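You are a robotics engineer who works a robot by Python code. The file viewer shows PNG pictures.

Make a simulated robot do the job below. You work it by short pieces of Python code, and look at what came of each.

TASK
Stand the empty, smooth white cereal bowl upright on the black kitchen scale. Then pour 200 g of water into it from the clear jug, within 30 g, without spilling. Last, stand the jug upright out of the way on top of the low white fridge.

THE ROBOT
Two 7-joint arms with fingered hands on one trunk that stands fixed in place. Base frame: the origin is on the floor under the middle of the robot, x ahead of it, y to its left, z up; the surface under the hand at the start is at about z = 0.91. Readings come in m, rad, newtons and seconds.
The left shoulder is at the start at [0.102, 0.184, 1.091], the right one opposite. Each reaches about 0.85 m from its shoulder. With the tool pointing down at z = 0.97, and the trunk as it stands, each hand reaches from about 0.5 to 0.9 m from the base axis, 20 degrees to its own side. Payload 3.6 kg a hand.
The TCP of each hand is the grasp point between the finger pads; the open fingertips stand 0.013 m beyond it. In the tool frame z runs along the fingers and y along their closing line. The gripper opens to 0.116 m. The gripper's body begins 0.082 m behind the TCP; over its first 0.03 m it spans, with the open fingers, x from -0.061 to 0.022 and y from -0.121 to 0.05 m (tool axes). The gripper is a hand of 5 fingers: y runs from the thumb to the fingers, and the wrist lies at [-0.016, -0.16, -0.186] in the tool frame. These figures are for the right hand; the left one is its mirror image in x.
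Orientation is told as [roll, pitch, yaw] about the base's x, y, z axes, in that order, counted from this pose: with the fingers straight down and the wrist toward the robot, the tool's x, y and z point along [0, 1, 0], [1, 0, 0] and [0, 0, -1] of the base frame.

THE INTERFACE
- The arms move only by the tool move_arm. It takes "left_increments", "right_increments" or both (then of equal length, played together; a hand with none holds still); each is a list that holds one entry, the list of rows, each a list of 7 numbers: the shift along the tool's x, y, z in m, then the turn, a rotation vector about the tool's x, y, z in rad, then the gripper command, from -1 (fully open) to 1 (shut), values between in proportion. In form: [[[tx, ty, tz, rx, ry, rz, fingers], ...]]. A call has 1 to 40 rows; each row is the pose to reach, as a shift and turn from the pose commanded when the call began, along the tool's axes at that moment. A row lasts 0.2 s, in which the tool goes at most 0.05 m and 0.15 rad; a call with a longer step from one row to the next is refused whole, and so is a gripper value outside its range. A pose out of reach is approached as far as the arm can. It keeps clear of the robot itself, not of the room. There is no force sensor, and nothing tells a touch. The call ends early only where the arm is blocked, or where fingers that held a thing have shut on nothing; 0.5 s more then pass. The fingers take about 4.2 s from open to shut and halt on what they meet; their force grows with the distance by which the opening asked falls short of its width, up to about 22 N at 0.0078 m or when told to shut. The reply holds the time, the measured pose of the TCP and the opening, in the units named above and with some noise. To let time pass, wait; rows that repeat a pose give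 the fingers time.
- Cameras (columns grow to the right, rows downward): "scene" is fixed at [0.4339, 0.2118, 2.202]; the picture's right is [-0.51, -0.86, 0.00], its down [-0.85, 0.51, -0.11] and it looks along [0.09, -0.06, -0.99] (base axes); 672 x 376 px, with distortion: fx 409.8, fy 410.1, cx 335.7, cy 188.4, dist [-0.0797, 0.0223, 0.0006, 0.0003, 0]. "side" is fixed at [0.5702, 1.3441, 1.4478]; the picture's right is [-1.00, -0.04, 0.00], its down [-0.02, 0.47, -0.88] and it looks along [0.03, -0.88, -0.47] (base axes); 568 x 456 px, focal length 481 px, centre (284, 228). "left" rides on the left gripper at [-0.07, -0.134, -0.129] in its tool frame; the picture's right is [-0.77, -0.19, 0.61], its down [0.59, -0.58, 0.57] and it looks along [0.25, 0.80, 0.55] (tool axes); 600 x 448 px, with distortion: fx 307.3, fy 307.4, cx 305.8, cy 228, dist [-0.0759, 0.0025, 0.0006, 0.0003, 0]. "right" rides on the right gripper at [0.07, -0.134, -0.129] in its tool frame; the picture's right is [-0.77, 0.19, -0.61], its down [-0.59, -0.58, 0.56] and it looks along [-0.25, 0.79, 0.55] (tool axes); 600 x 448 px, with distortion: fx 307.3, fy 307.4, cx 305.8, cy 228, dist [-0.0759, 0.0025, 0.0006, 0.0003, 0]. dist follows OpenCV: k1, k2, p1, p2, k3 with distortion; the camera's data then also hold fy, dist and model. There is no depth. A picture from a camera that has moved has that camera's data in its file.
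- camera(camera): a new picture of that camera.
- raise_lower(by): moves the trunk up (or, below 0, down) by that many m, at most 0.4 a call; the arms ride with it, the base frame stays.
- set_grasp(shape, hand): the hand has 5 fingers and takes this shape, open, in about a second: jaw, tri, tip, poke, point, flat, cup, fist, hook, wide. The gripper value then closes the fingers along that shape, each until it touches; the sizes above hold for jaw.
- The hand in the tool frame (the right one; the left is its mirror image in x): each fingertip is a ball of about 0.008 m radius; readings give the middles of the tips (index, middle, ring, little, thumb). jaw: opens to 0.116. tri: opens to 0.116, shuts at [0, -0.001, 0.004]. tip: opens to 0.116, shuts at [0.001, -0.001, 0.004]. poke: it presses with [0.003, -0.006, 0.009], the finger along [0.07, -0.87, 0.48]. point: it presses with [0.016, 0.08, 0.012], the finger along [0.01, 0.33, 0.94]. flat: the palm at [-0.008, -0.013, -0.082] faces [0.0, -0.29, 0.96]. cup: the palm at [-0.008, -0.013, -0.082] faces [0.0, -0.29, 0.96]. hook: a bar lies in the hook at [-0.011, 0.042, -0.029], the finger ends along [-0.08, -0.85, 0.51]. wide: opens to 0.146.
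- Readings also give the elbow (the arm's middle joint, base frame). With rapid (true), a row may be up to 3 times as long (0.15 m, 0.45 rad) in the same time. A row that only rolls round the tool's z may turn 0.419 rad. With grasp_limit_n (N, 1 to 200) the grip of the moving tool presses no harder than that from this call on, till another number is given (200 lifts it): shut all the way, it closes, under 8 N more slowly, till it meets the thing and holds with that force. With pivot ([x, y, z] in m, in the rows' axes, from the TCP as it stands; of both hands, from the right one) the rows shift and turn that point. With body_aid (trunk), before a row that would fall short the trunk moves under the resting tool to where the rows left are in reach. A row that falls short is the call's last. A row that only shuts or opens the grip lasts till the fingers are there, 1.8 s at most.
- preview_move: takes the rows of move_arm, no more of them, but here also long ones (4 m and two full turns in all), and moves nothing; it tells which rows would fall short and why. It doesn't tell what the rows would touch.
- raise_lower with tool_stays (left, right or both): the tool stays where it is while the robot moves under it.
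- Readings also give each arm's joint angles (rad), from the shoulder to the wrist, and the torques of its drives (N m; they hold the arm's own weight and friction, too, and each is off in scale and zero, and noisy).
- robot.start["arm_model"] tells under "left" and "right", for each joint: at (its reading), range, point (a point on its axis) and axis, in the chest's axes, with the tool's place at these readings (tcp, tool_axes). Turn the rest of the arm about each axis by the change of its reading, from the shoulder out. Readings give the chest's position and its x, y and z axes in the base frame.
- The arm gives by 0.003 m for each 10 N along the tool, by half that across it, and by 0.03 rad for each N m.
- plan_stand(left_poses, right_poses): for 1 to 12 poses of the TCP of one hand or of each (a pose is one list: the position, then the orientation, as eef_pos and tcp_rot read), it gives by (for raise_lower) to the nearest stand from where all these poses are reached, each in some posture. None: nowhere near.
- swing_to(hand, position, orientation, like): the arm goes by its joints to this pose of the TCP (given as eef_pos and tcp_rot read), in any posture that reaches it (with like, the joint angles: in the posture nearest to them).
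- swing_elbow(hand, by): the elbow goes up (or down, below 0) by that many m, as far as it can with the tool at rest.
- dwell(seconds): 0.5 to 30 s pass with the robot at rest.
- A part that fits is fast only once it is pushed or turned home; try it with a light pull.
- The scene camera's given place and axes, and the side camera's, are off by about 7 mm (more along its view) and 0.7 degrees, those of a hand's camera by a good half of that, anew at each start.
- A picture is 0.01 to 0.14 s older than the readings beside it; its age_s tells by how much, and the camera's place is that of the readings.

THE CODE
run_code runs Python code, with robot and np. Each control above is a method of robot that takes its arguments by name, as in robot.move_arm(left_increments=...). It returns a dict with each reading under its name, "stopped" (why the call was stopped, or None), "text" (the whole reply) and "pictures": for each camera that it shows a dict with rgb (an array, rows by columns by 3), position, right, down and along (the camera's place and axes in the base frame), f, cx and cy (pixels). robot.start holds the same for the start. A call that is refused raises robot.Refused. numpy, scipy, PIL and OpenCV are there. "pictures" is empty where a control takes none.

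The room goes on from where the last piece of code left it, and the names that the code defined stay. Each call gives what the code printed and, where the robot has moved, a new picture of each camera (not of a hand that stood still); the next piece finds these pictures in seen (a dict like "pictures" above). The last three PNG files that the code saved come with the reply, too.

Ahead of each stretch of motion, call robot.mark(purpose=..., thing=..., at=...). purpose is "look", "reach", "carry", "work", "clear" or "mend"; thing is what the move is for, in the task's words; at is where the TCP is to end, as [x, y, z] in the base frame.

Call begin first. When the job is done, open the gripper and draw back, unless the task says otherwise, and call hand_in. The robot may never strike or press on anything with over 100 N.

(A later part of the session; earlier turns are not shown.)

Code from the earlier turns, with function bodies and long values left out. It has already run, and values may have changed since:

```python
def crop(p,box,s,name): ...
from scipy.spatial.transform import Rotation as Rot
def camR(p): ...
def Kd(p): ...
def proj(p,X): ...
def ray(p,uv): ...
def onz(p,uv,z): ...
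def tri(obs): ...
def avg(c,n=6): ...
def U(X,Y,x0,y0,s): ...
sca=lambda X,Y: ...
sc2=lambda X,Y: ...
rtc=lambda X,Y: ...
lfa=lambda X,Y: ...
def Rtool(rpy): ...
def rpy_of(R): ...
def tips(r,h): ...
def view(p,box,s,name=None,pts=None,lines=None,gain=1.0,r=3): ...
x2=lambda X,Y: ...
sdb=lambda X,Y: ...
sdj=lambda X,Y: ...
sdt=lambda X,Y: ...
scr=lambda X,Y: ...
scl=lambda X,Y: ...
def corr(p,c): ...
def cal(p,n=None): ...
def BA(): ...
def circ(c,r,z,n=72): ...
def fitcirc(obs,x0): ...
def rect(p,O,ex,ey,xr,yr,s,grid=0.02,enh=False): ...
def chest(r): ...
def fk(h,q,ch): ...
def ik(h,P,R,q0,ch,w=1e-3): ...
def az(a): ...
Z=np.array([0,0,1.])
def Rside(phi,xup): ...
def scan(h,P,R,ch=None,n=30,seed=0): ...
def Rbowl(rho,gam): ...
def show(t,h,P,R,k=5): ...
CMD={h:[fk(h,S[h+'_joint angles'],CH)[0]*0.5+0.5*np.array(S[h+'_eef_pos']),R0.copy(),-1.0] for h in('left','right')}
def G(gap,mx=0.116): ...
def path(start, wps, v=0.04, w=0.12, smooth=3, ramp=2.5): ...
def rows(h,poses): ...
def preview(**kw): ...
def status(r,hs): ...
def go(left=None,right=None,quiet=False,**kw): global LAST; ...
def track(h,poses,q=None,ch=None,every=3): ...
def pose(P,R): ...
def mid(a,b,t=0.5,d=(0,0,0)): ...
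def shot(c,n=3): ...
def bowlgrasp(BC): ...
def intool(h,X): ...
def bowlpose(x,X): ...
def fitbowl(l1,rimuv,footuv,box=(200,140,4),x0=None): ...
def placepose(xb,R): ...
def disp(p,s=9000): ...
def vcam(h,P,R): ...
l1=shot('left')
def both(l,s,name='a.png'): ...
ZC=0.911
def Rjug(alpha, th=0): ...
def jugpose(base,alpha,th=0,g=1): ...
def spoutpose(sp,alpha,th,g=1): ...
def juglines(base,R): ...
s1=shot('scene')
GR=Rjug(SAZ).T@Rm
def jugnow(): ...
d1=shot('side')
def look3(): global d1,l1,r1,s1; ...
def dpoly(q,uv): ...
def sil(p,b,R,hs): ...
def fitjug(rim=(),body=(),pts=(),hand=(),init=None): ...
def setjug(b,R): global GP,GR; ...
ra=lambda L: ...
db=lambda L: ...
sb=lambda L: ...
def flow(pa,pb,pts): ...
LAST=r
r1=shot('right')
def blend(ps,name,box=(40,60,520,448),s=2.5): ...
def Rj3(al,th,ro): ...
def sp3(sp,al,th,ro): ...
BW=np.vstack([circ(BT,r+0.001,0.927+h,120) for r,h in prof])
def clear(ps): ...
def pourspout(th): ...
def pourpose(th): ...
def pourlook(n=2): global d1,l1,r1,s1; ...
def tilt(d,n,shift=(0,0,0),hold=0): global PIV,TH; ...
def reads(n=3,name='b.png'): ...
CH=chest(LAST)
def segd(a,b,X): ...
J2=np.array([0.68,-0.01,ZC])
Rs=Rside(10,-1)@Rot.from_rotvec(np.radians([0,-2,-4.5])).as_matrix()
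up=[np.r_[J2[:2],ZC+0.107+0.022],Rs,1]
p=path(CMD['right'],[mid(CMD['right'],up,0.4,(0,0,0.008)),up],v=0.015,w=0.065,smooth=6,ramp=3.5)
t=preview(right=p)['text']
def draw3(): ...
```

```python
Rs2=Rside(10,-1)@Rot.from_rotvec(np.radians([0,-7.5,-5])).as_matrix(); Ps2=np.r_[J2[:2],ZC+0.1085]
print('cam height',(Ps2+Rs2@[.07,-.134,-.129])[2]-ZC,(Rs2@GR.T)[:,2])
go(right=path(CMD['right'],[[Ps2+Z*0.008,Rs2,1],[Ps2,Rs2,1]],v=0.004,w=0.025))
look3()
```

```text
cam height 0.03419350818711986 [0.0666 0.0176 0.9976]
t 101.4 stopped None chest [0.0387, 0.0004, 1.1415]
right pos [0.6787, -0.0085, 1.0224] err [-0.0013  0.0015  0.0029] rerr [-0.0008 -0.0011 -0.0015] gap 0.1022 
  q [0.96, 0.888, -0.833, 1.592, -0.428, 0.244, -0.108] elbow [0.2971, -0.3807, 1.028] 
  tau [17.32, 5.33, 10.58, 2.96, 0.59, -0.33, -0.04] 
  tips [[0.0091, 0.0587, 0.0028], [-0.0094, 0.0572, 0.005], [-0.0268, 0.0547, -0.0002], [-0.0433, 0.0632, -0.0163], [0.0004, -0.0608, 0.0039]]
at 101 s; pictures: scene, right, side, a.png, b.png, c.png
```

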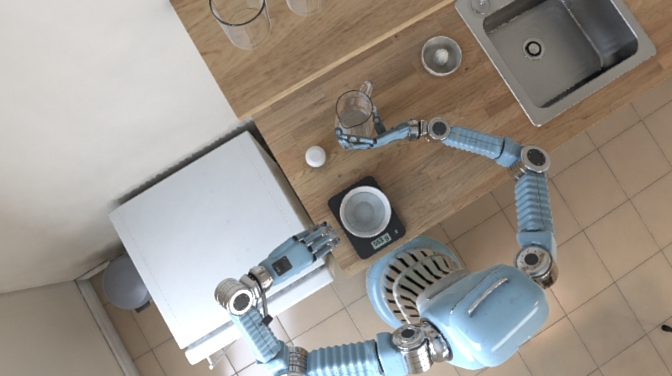

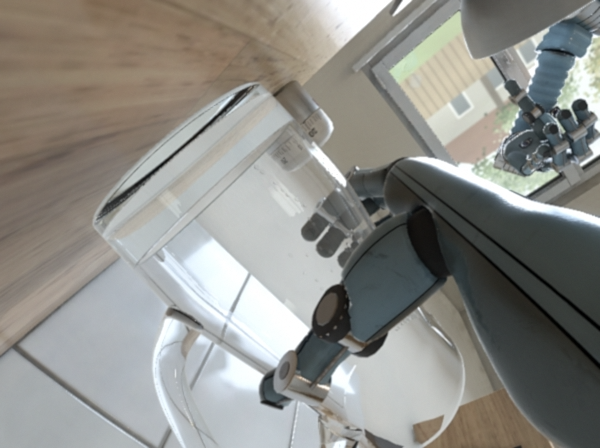

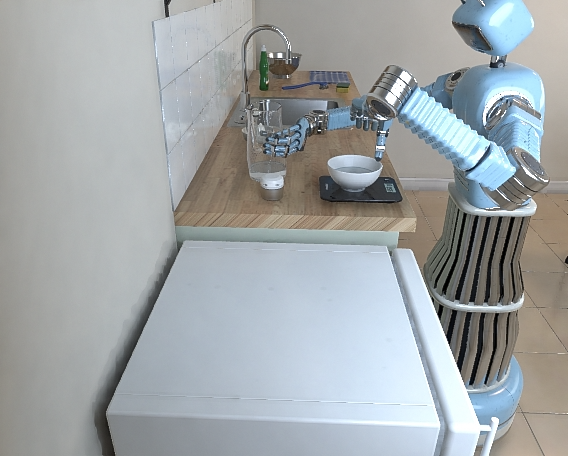

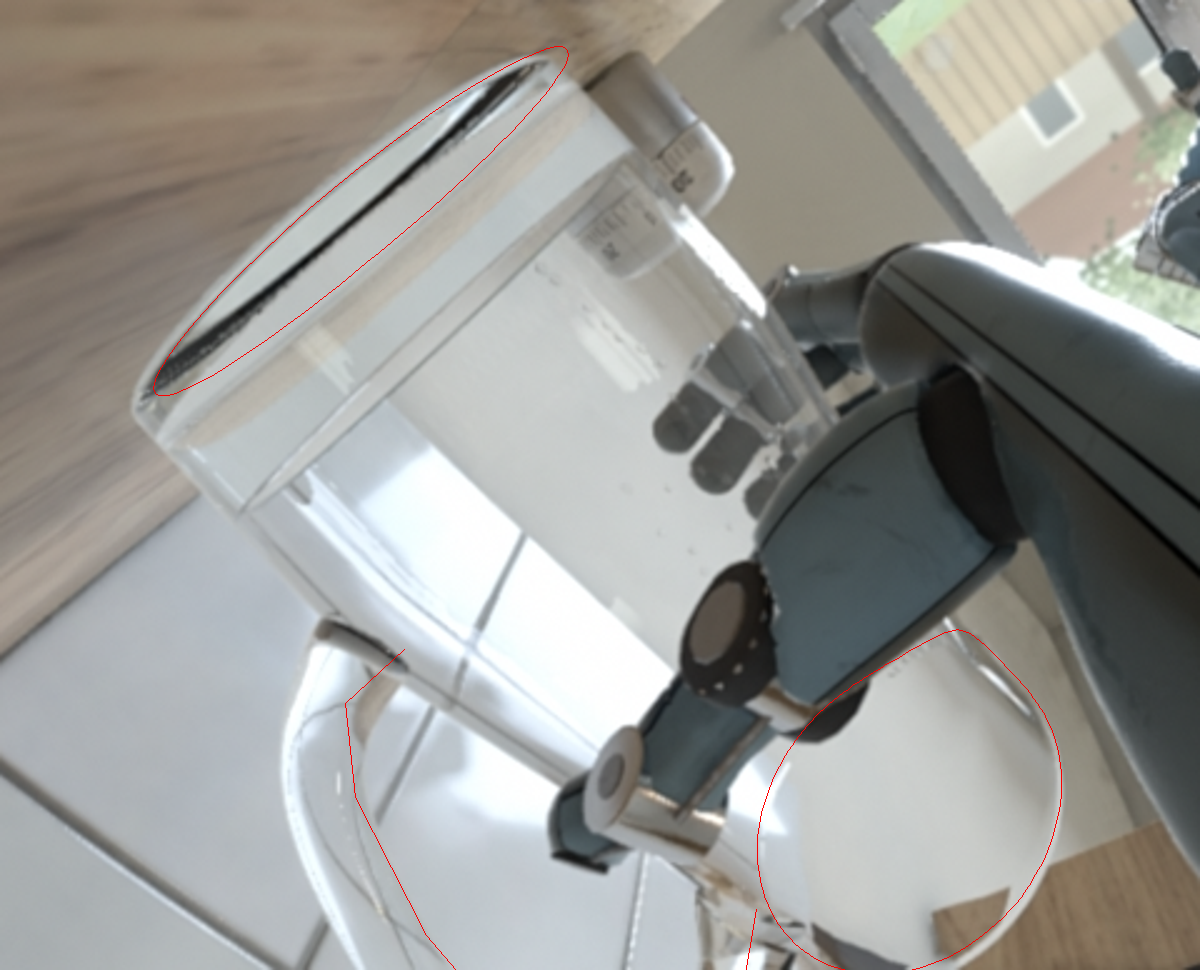

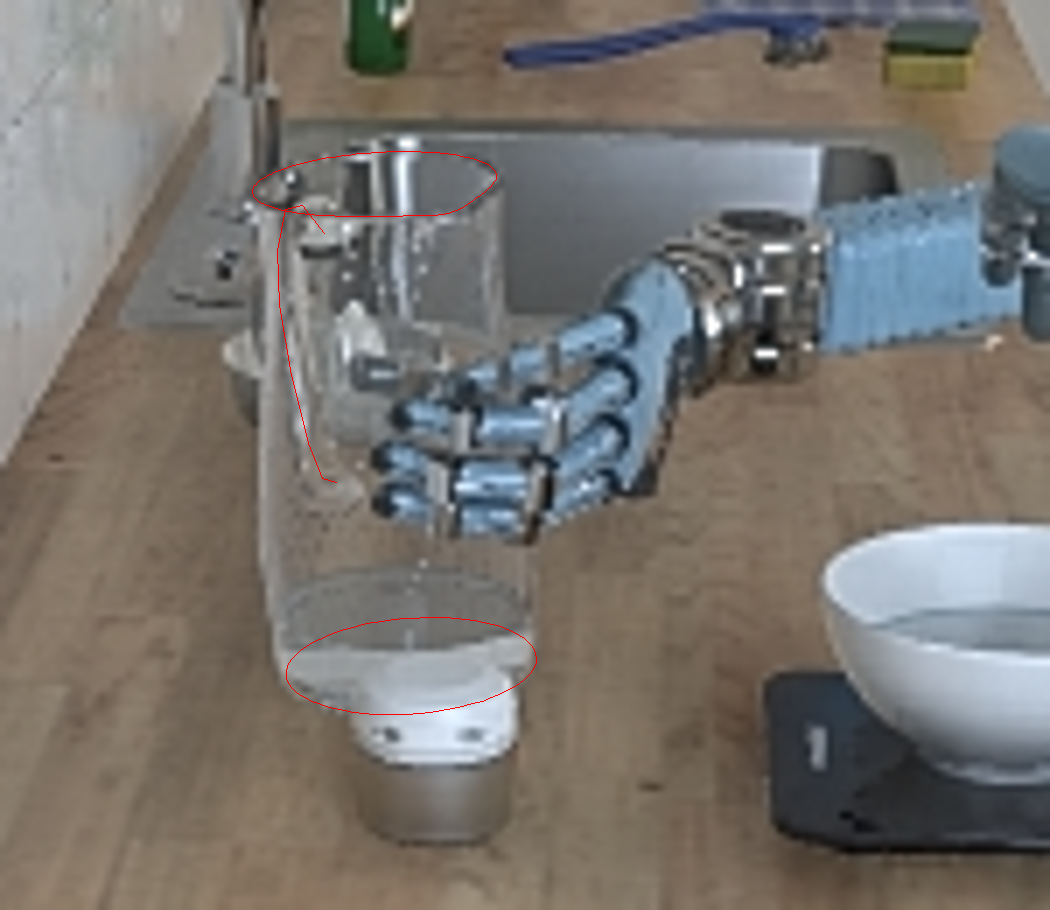

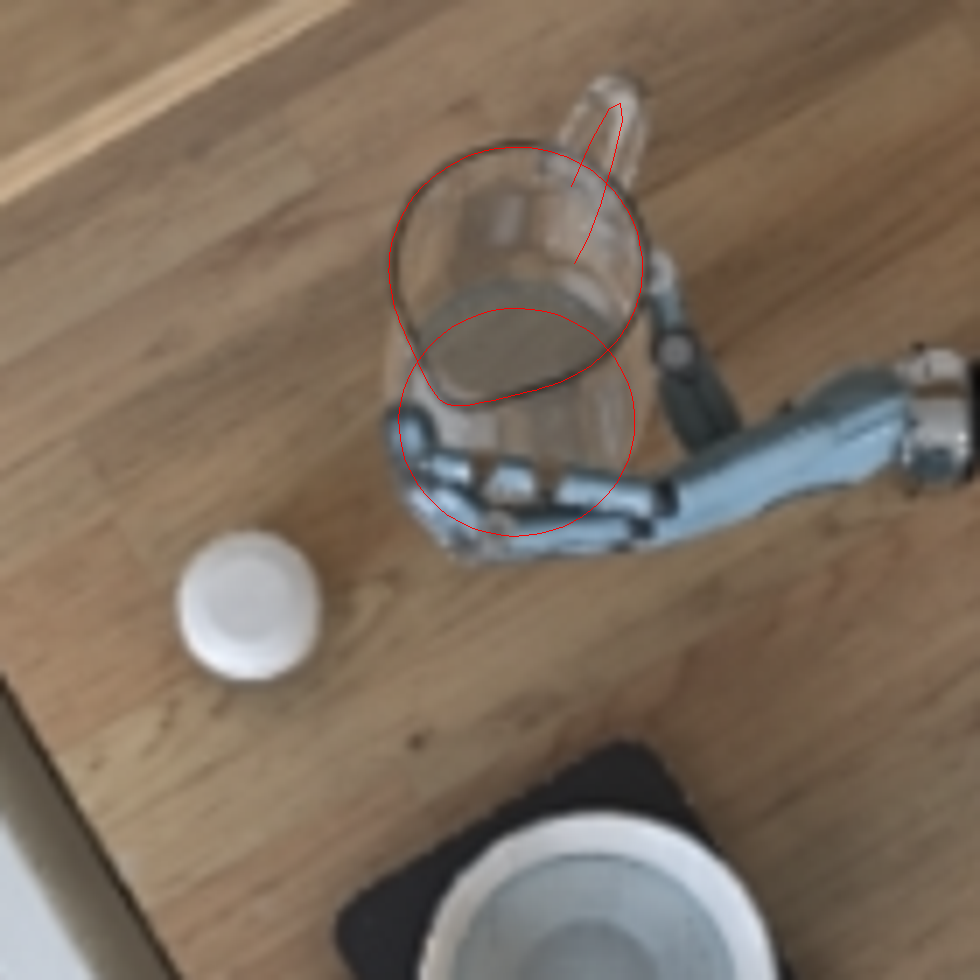

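```python
PK=np.array([0.58,-0.24,1.09]); RK=Rside(8,-1)@Rot.from_rotvec(np.radians([0,12,-12])).as_matrix()
robot.mark(purpose='clear',thing='clear jug',at=[float(x) for x in PK])
g=G(0.132,0.146)
go(right=[[Ps2,Rs2,g]],quiet=True); print(LAST['right_finger_gap'],LAST['right_fingertips'])
p=path(CMD['right'],[[Ps2-az(10)*0.1+Z*0.025,Rs2,g],[PK,RK,g]],v=0.022,smooth=2)
T=np.array(LAST['right_fingertips']); print(np.round([np.linalg.norm((T@R.T+P)[:,:2]-J2[:2],axis=1).min() for P,R,_ in p],3))
if LAST['right_finger_gap']>0.125: go(right=p)
s1=shot('scene');d1=shot('side')
L=juglines(J2,Rjug(122)); L2=[L[0],L[7],L[8]]
view(d1,(210,80,360,210),7,'b.png',None,L2);view(s1,(280,70,420,210),7,'c.png',None,L2);
```

```text
0.1358 [[0.0087, 0.0739, 0.001], [-0.0097, 0.0737, -0.0002], [-0.0267, 0.075, -0.0051], [-0.0445, 0.0723, -0.0259], [0.0003, -0.0771, -0.0021]]
[0.073 0.075 0.081 0.092 0.105 0.114 0.115 0.111 0.109 0.112 0.117 0.125 0.135 0.148 0.16  0.174 0.184 0.189]
t 107.6 stopped None chest [0.0386, 0.0004, 1.1414]
right pos [0.5804, -0.2386, 1.0901] err [0.0004 0.0014 0.0001] rerr [-0.0044  0.0015  0.0029] gap 0.1325 
  q [0.878, 1.712, -0.763, 1.806, -0.229, 0.634, 0.286] elbow [0.1498, -0.4882, 1.1999] 
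  tau [10.24, 9.17, 7.85, -1.02, 1.15, -0.41, 0.23] 
  tips [[0.0087, 0.0739, 0.001], [-0.0097, 0.0737, -0.0002], [-0.0267, 0.075, -0.0051], [-0.0445, 0.0723, -0.0259], [0.0002, -0.0755, -0.0004]]
at 108 s; pictures: scene, right, side, b.png, c.png
```

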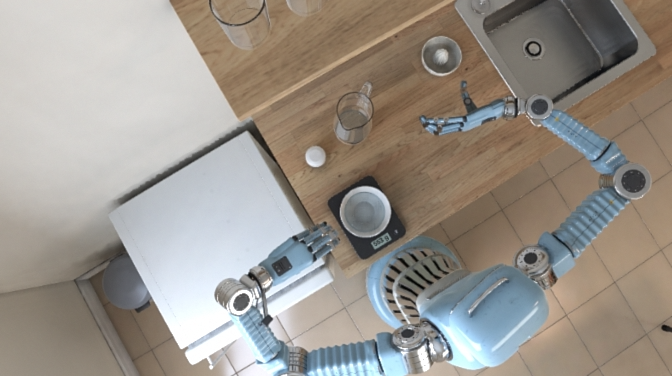

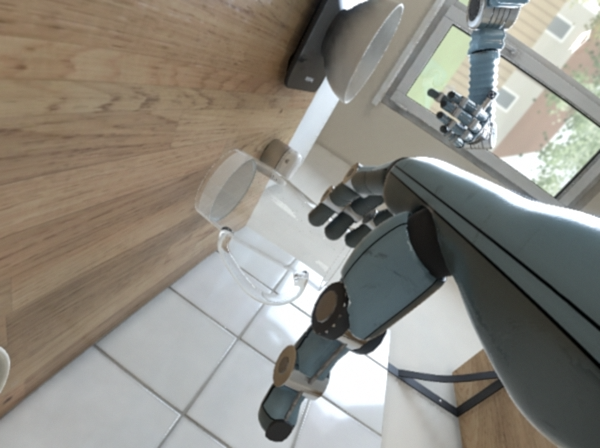

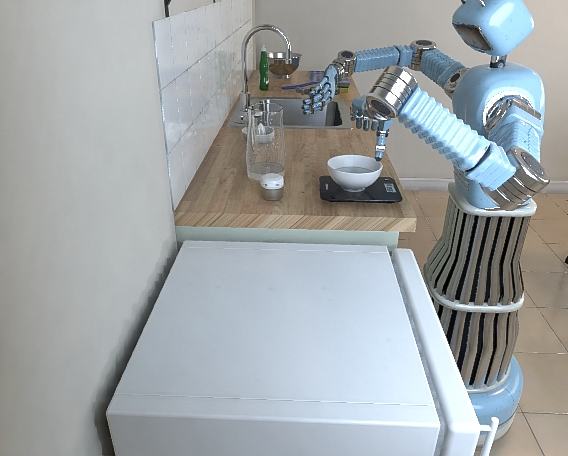

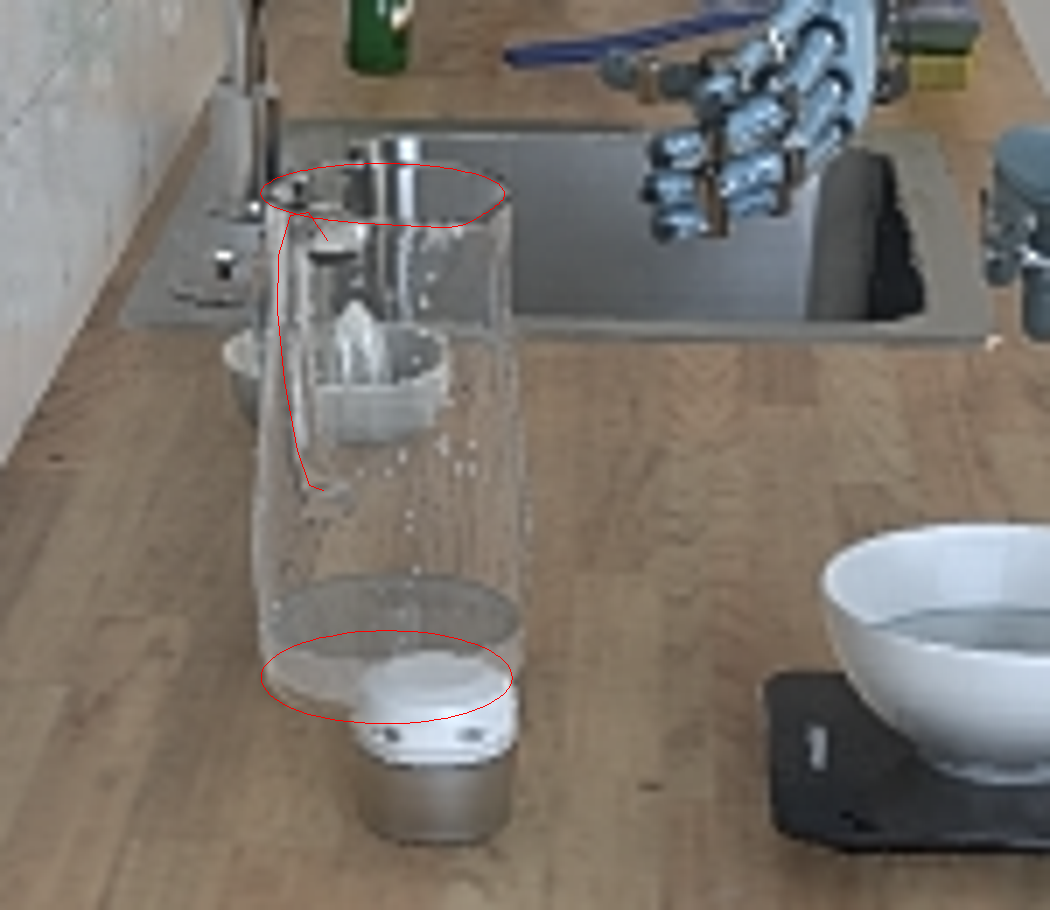

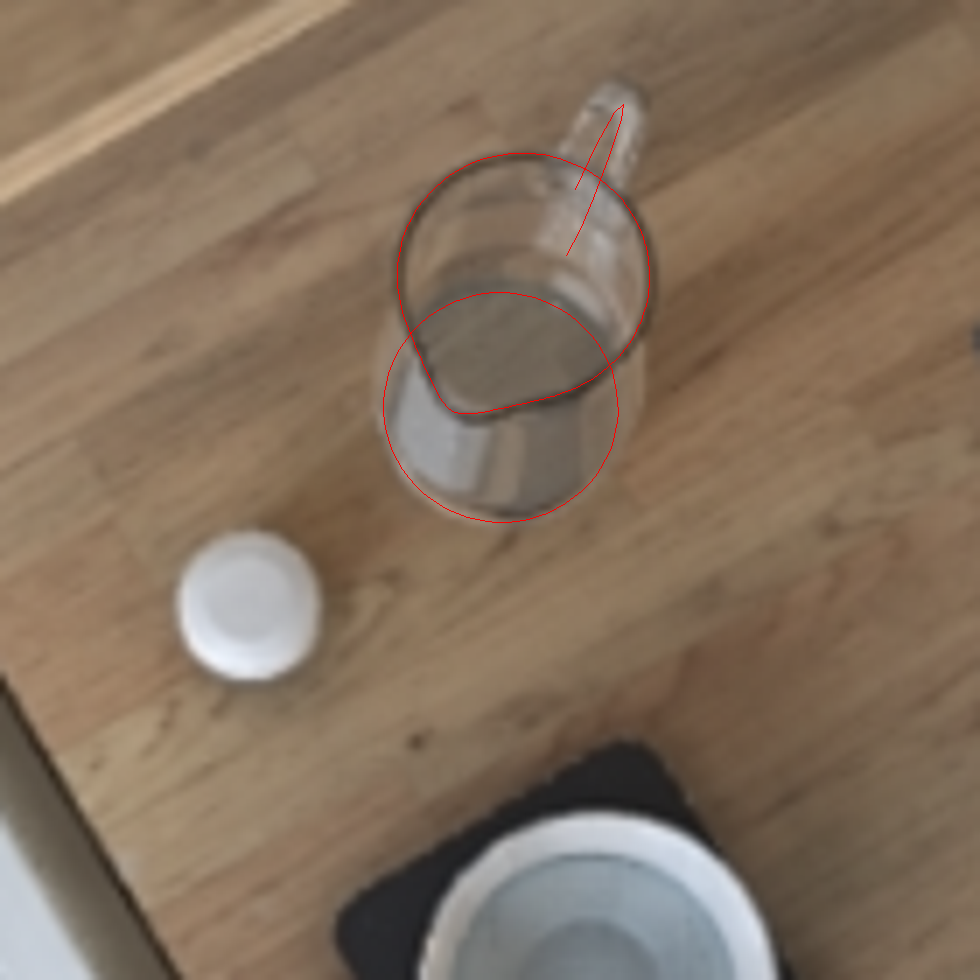

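```python
J2=np.array([0.679,-0.010,ZC]); SA2=124
def Rleft(phi,eps): return Rot.from_rotvec(az(phi+90)*np.radians(eps)).as_matrix()@Rside(phi,-1)
def track2(h,poses,q=None,every=3):
    q=np.array(LAST[h+'_joint angles'] if q is None else q); ch=chest(LAST)
    for i,(p,R,g) in enumerate(poses):
        q,e=ik(h,p,R,q,ch); pts=fk(h,q,ch)[2]
        if i%every==0 or i==len(poses)-1 or e>2e-3: print(i,np.round(q,2),'el',np.round(pts[3],2),'wr',np.round(pts[5],2),'tcp',np.round(p,2),round(e,4),'bowl',round(segd(pts[3],pts[5],BW),3))
    return q
PHL=-88;EPS=15; RG=Rleft(PHL,EPS); PG=J2+Z*0.162+RG[:,2]*0.003
preL=[PG-RG[:,2]*0.075,RG,-1]
p=path(CMD['left'],[[PG-RG[:,2]*0.13+[-0.03,0,0.01],mid(CMD['left'],preL,0.85)[1],-1],preL],v=0.03,w=0.11,smooth=4)
q=track2('left',p); q=track2('left',path(preL,[[PG,RG,1]]),q); print(preview(left=p+path(preL,[[PG,RG,-1]]))['text'])
FP=np.array([0.63,0.53,0.849]); RF=Rleft(-40,EPS); PF=FP+Z*0.162
q=track2('left',path([PG,RG,1],[[PG+Z*0.1,RG,1],[PF+Z*0.13-[0,0.15,0],Rleft(-50,EPS),1],[PF,RF,1]]),q)
```

```text
0 [ 0.63  1.37  0.11  1.55  2.42 -1.69 -0.95] el [0.18 0.48 1.11] wr [0.42 0.47 1.27] tcp [0.42 0.28 1.12] 0.0 bowl 0.38
3 [ 0.69  1.32 -0.    1.52  2.42 -1.52 -0.76] el [0.19 0.48 1.1 ] wr [0.45 0.46 1.24] tcp [0.46 0.25 1.12] 0.0 bowl 0.357
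6 [ 0.72  1.26 -0.09  1.52  2.4  -1.3  -0.54] el [0.21 0.47 1.09] wr [0.47 0.44 1.21] tcp [0.5  0.21 1.12] 0.0 bowl 0.328
9 [ 0.75  1.22 -0.2   1.56  2.36 -1.04 -0.3 ] el [0.22 0.46 1.08] wr [0.48 0.41 1.18] tcp [0.55 0.18 1.12] 0.0 bowl 0.296
12 [ 0.81  1.21 -0.36  1.61  2.3  -0.74 -0.01] el [0.23 0.46 1.08] wr [0.49 0.37 1.16] tcp [0.59 0.15 1.12] 0.0 bowl 0.26
15 [ 0.98  1.24 -0.67  1.67  2.18 -0.39  0.41] el [0.25 0.45 1.11] wr [0.5  0.32 1.15] tcp [0.64 0.11 1.11] 0.0 bowl 0.216
18 [ 1.54  1.27 -1.5   1.73  2.31  0.1   0.74] el [0.29 0.42 1.2 ] wr [0.51 0.25 1.13] tcp [0.67 0.07 1.09] 0.0 bowl 0.163
19 [ 1.6   1.25 -1.59  1.73  2.38  0.16  0.74] el [0.29 0.41 1.21] wr [0.51 0.24 1.12] tcp [0.68 0.06 1.09] 0.0 bowl 0.156
0 [ 1.63  1.23 -1.63  1.73  2.4   0.18  0.73] el [0.3  0.41 1.21] wr [0.51 0.23 1.12] tcp [0.68 0.05 1.09] 0.0 bowl 0.15
3 [ 1.74  1.09 -1.77  1.72  2.55  0.33  0.65] el [0.33 0.37 1.22] wr [0.51 0.17 1.11] tcp [ 0.68 -0.    1.07] 0.0 bowl 0.119
4 [ 1.75  1.06 -1.79  1.72  2.56  0.35  0.65] el [0.33 0.36 1.22] wr [0.51 0.17 1.1 ] tcp [ 0.68 -0.01  1.07] 0.0 bowl 0.115
every row is in reach
left fingertips at the last pose, as now bent (base frame): [[0.745, -0.018, 1.079], [0.745, -0.013, 1.061], [0.745, -0.003, 1.045], [0.744, 0.02, 1.035], [0.612, -0.019, 1.071]]
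0 [ 1.79  1.07 -1.81  1.73  2.58  0.34  0.66] el [0.33 0.36 1.23] wr [0.51 0.17 1.12] tcp [ 0.68 -0.01  1.09] 0.0 bowl 0.128
3 [ 2.04  1.17 -1.95  1.78  2.76  0.28  0.63] el [0.3  0.37 1.29] wr [0.5  0.18 1.19] tcp [0.68 0.01 1.16] 0.0 bowl 0.203
6 [ 2.14  1.4  -2.1   1.93  2.84  0.35  0.54] el [0.24 0.42 1.3 ] wr [0.46 0.26 1.19] tcp [0.66 0.12 1.16] 0.0 bowl 0.218
9 [ 2.24  1.62 -2.29  1.99  2.86  0.37  0.47] el [0.18 0.45 1.29] wr [0.42 0.33 1.19] tcp [0.65 0.23 1.15] 0.0 bowl 0.246
12 [ 2.42  1.79 -2.53  1.95  2.86  0.35  0.41] el [0.13 0.47 1.27] wr [0.4  0.4  1.17] tcp [0.63 0.35 1.14] 0.0 bowl 0.289
15 [ 2.18  1.82 -2.49  1.8   2.45  0.4   0.82] el [0.13 0.48 1.25] wr [0.39 0.46 1.12] tcp [0.63 0.44 1.09] 0.0 bowl 0.317
18 [ 1.87  1.68 -2.47  1.57  2.13  0.58  1.29] el [0.17 0.47 1.24] wr [0.39 0.52 1.05] tcp [0.63 0.52 1.02] 0.0 bowl 0.351
19 [ 1.83  1.66 -2.47  1.54  2.12  0.61  1.33] el [0.18 0.47 1.24] wr [0.39 0.53 1.04] tcp [0.63 0.53 1.01] 0.0 bowl 0.357
at 108 s; pictures: scene, side
```

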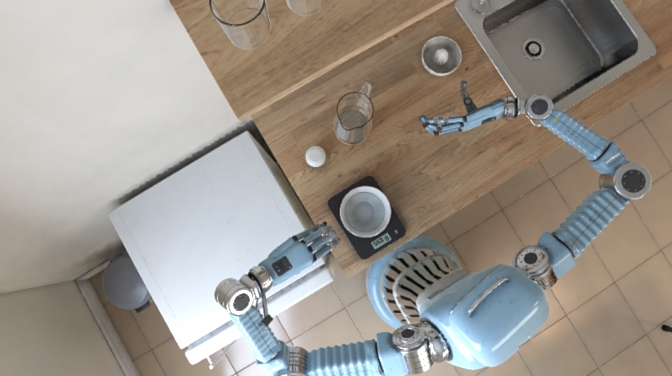

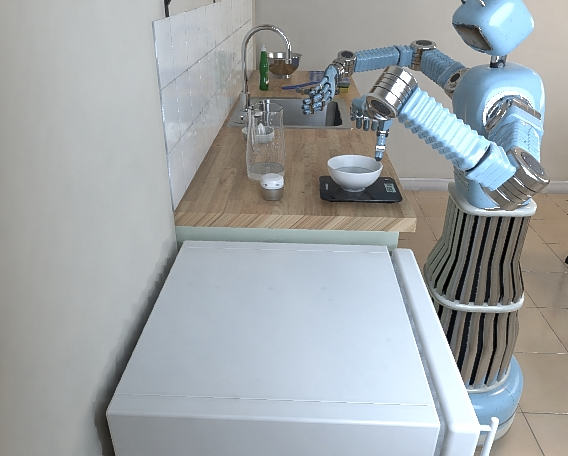

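```python
robot.mark(purpose='reach',thing='clear jug',at=[float(x) for x in PG])
go(left=p)
def lookL(b,R,sb_=(280,70,420,210),db_=(210,80,360,210)):
    global l1,s1,d1
    l1=shot('left',2);s1=shot('scene',2);d1=shot('side',2); L=juglines(b,R); L2=[L[0],L[6],L[7],L[8]]; T=tips(LAST,'left')
    view(l1,(0,60,600,448),2,'a.png',T,L2);view(d1,db_,1000/(db_[2]-db_[0]),'b.png',T,L2);view(s1,sb_,950/(sb_[2]-sb_[0]),'c.png',T,L2)
lookL(J2,Rjug(SA2))
track2('left',path(CMD['left'],[[PG,RG,1]]));
```

```text
t 112.2 stopped None chest [0.0398, 0.0003, 1.1407]
left pos [0.6759, 0.0599, 1.0935] err [-0.0007  0.0004  0.0019] rerr [0.002  0.0011 0.0031] gap 0.1162 
  q [1.114, 1.134, -0.862, 1.728, 1.059, -0.283, 1.758] elbow [0.285, 0.4222, 1.1034] 
  tau [15.16, 6.97, 9.23, 1.24, -0.35, 1.65, -0.12] 
  tips [[-0.009, 0.0663, 0.0049], [0.0103, 0.0658, 0.0051], [0.0287, 0.0662, 0.0003], [0.0446, 0.0658, -0.0193], [0.0002, -0.0669, 0.0048]]
0 [ 1.12  1.11 -0.87  1.73  1.   -0.29  1.81] el [0.29 0.42 1.1 ] wr [0.51 0.23 1.12] tcp [0.68 0.05 1.09] 0.0 bowl 0.15
3 [ 1.1   0.93 -0.82  1.72  0.74 -0.41  1.96] el [0.31 0.38 1.07] wr [0.51 0.17 1.11] tcp [ 0.68 -0.    1.07] 0.0 bowl 0.115
4 [ 1.09  0.91 -0.81  1.72  0.71 -0.42  1.97] el [0.32 0.37 1.06] wr [0.51 0.17 1.1 ] tcp [ 0.68 -0.01  1.07] 0.0 bowl 0.111
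at 112 s; pictures: scene, left, side, a.png, b.png, c.png
```

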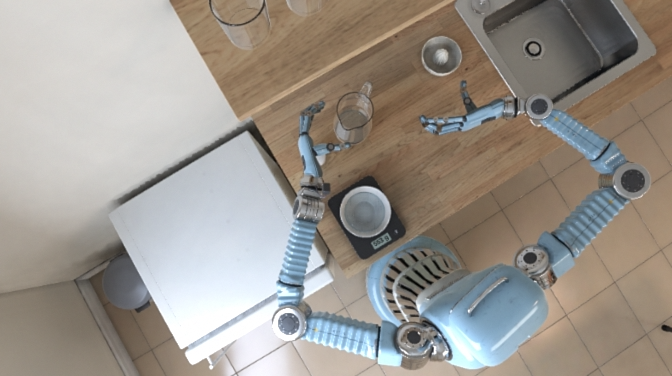

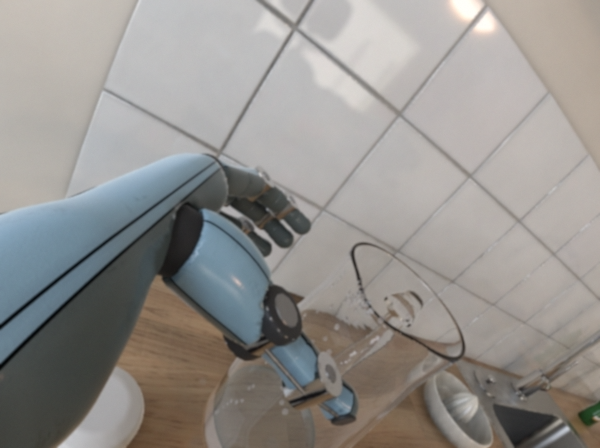

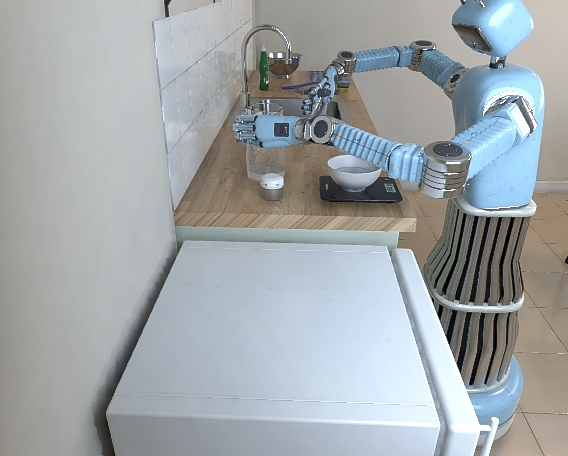

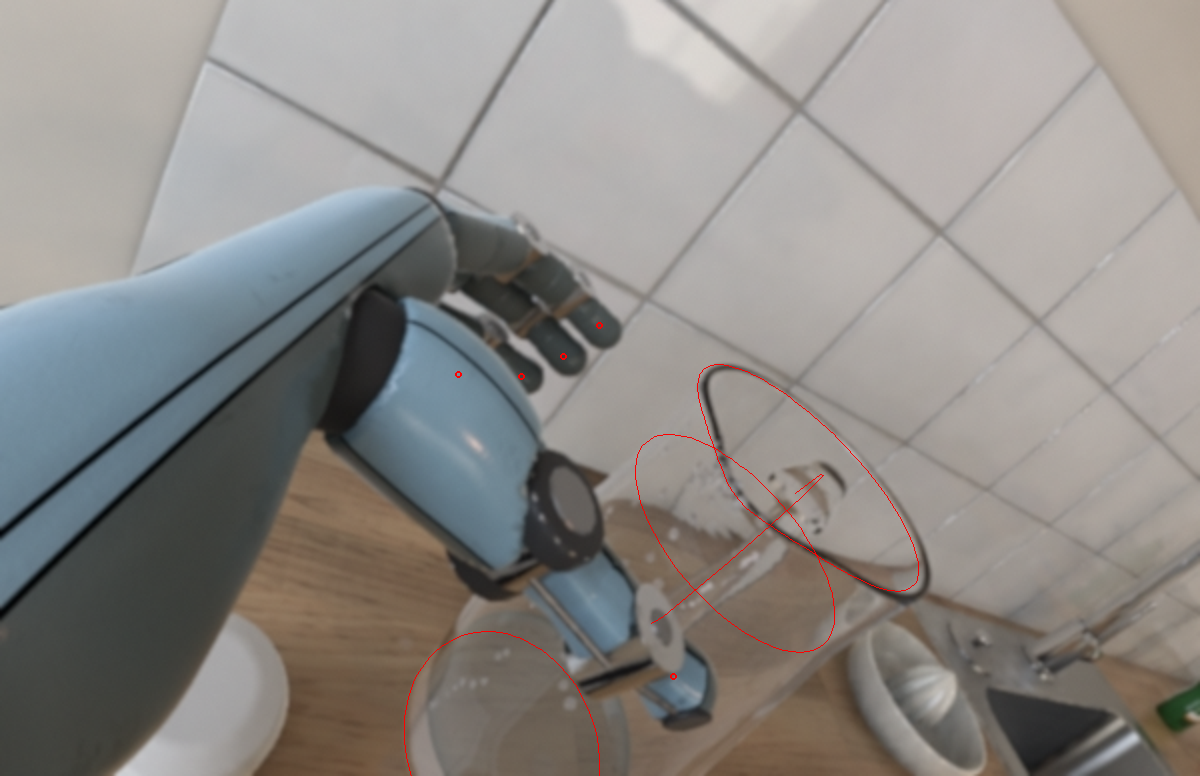

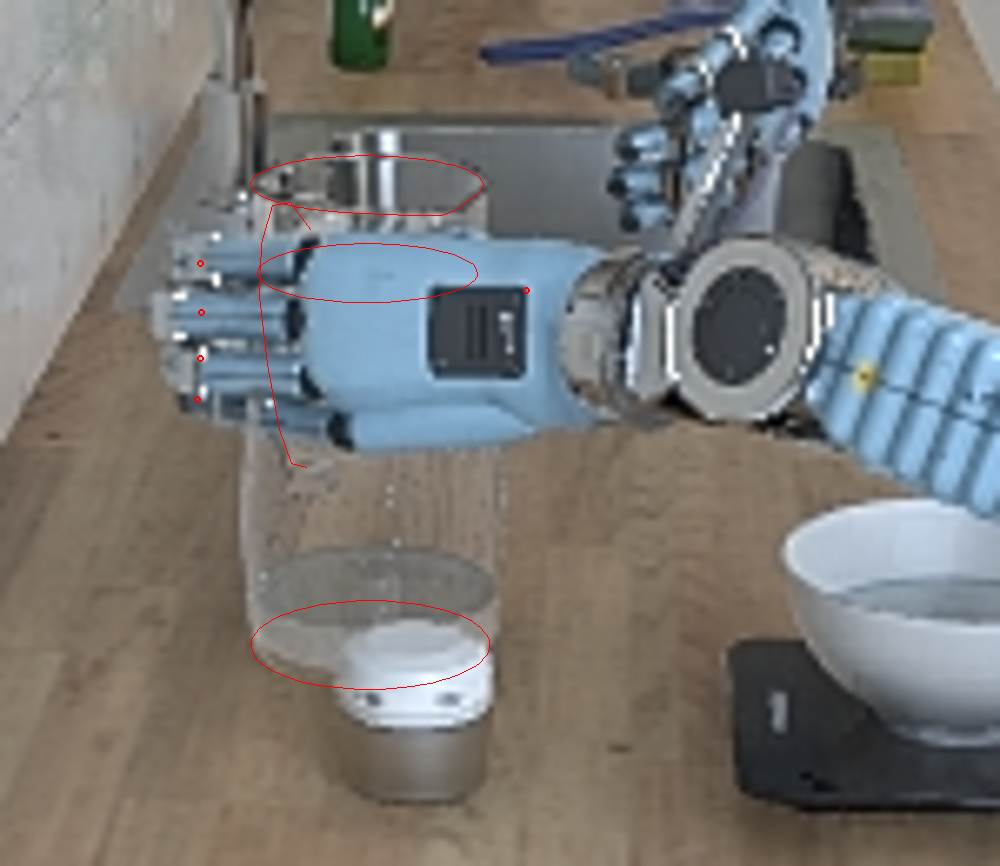

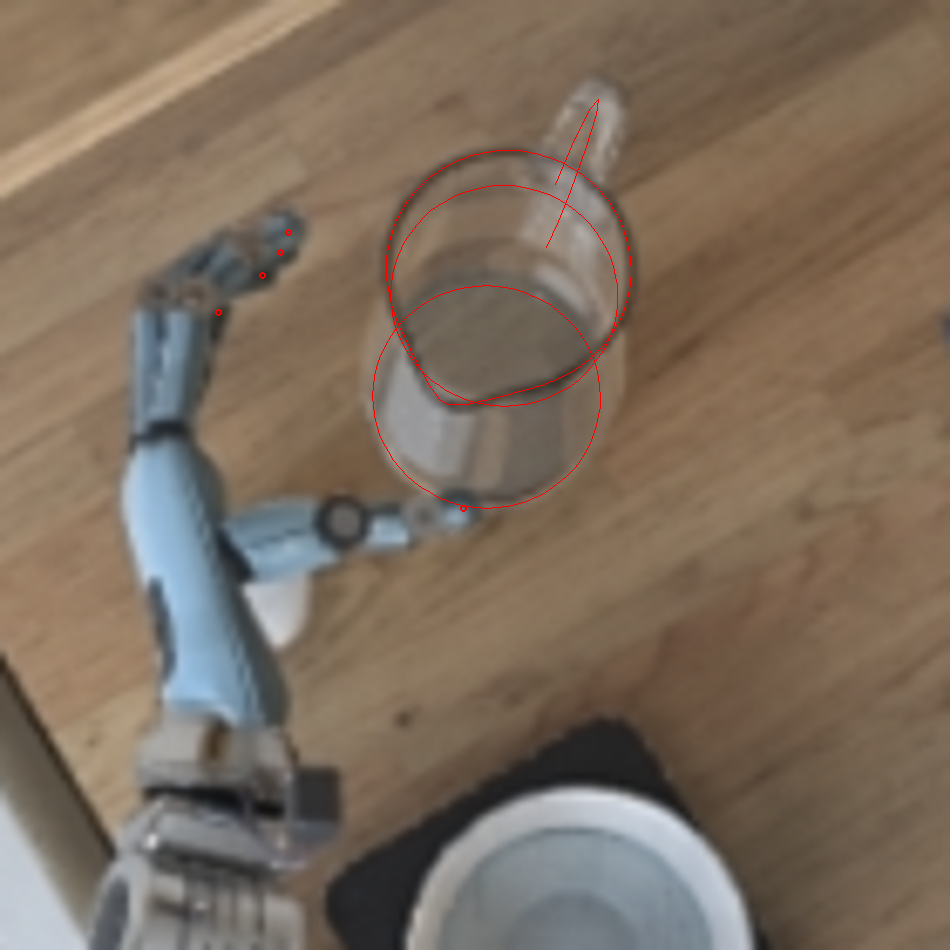

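```python
J2=np.array([0.6775,-0.011,ZC]); PG=J2+Z*0.158+RG[:,2]*0.004
go(left=path(CMD['left'],[[PG,RG,-1]],v=0.014)+[[PG,RG,1.0]])
lookL(J2,Rjug(SA2))
```

```text
t 116.0 stopped None chest [0.0393, 0.0003, 1.1407]
left pos [0.6764, -0.0142, 1.0685] err [-0.0012  0.0007  0.0005] rerr [ 0.0012 -0.006   0.0021] gap 0.0985 
  q [1.035, 0.86, -0.728, 1.723, 0.724, -0.461, 1.876] elbow [0.3129, 0.3703, 1.0402] 
  tau [16.56, 6.59, 7.94, 2.36, -0.3, 1.31, -0.04] 
  tips [[-0.0072, 0.0576, 0.0042], [0.0096, 0.0596, 0.0048], [0.0282, 0.0604, -0.0014], [0.044, 0.0566, -0.0168], [0.0005, -0.0597, 0.004]]
at 116 s; pictures: scene, left, side, a.png, b.png, c.png
```

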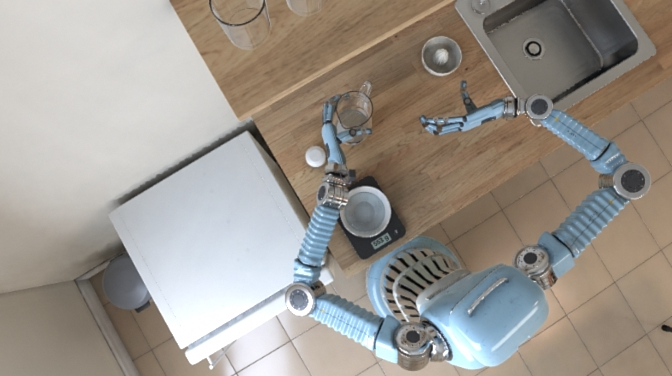

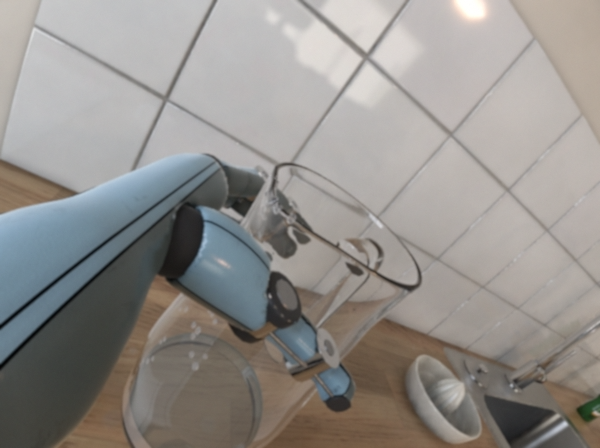

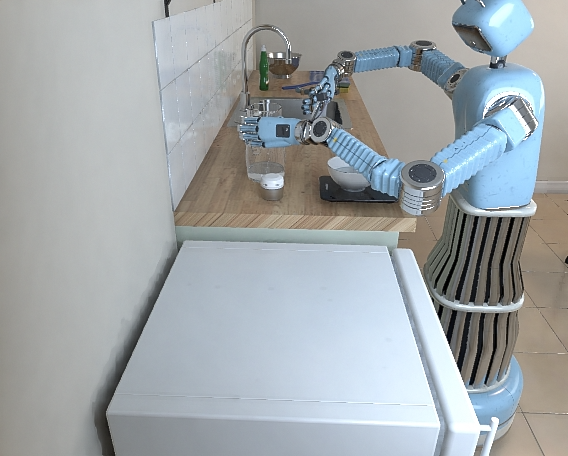

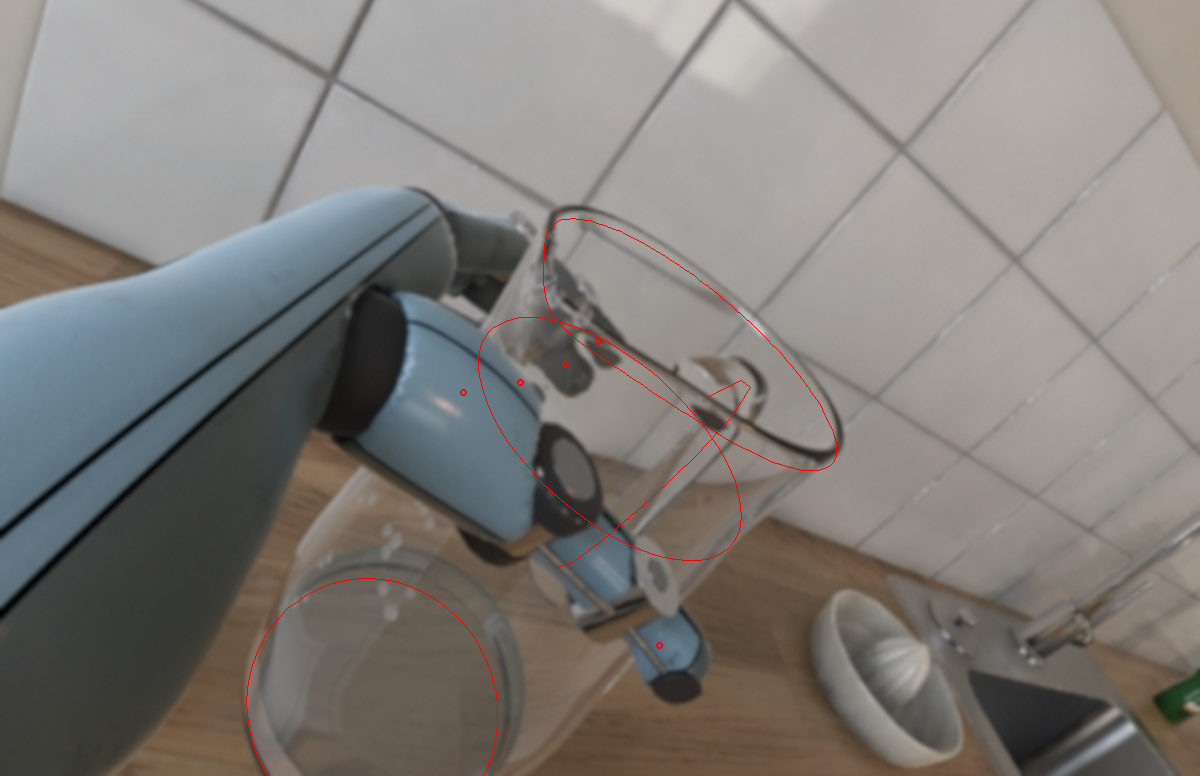

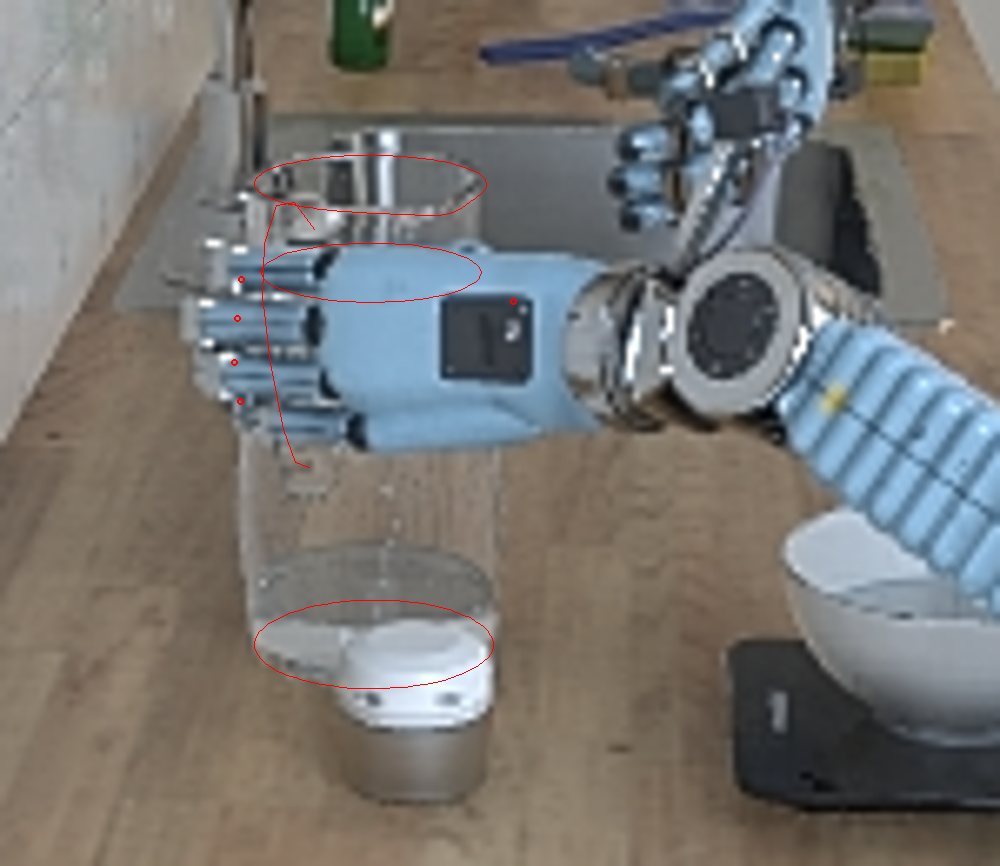

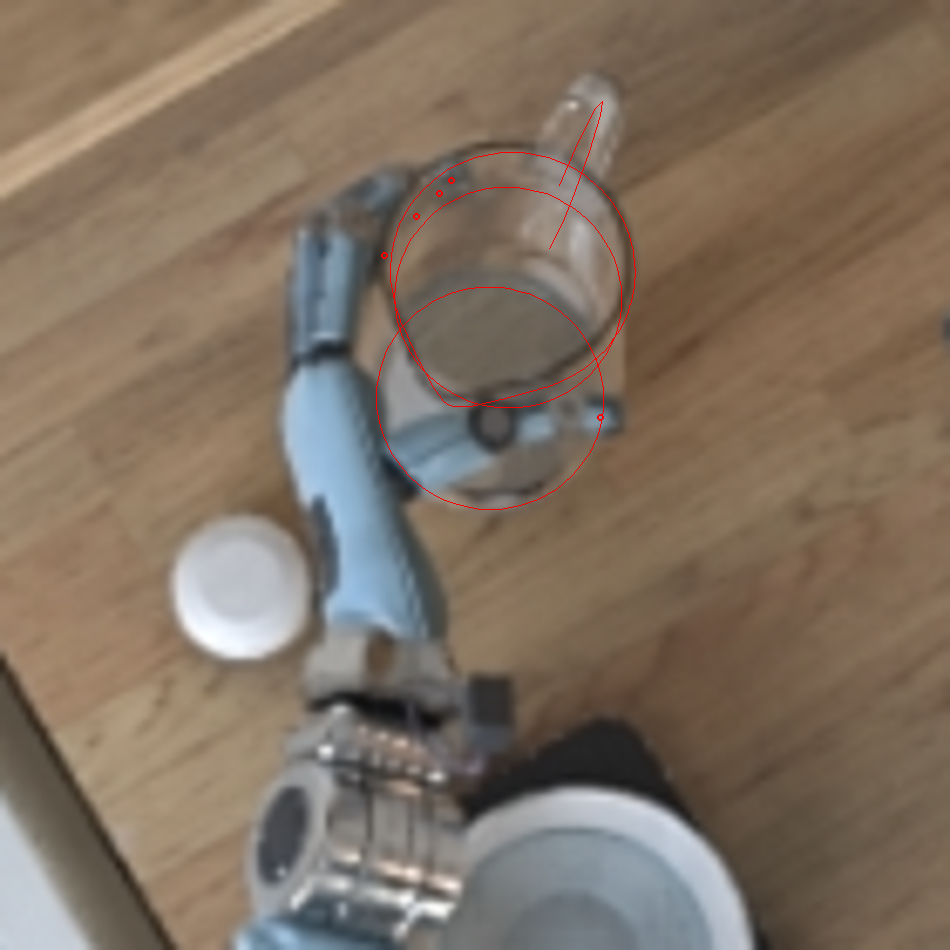

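```python
J2=np.array([0.6805,-0.0105,ZC]); Pm=np.array(LAST['left_eef_pos']);Rm=Rtool(LAST['left_tcp_rot'])
LR=Rjug(SA2).T@Rm; LP=Rjug(SA2).T@(Pm-J2); lgrip=l1
def jugL():
    R=Rtool(LAST['left_tcp_rot'])@LR.T; return np.array(LAST['left_eef_pos'])-R@LP,R
PF=FP+Z*0.158
robot.mark(purpose='carry',thing='clear jug',at=[float(x) for x in PF])
go(left=path(CMD['left'],[[PG+Z*0.016,RG,1]],v=0.006))
lookL(*jugL()); blend([lgrip,l1],'b.png',(0,60,600,448),2)
```

```text
t 118.4 stopped None chest [0.0402, 0.0005, 1.1406]
left pos [0.6775, -0.0146, 1.0843] err [-0.0001  0.0003  0.0003] rerr [0.0019 0.0021 0.0011] gap 0.0979 
  q [1.08, 0.885, -0.747, 1.728, 0.756, -0.48, 1.897] elbow [0.3193, 0.3712, 1.0572] 
  tau [22.31, 6.01, 13.92, 4.45, -0.9, 3.68, 0.17] 
  tips [[-0.0079, 0.055, 0.0055], [0.0105, 0.0573, 0.0034], [0.0278, 0.0599, 0.0], [0.044, 0.0566, -0.0168], [0.0005, -0.0529, 0.0065]]
at 118 s; pictures: scene, left, side, a.png, c.png, b.png
```

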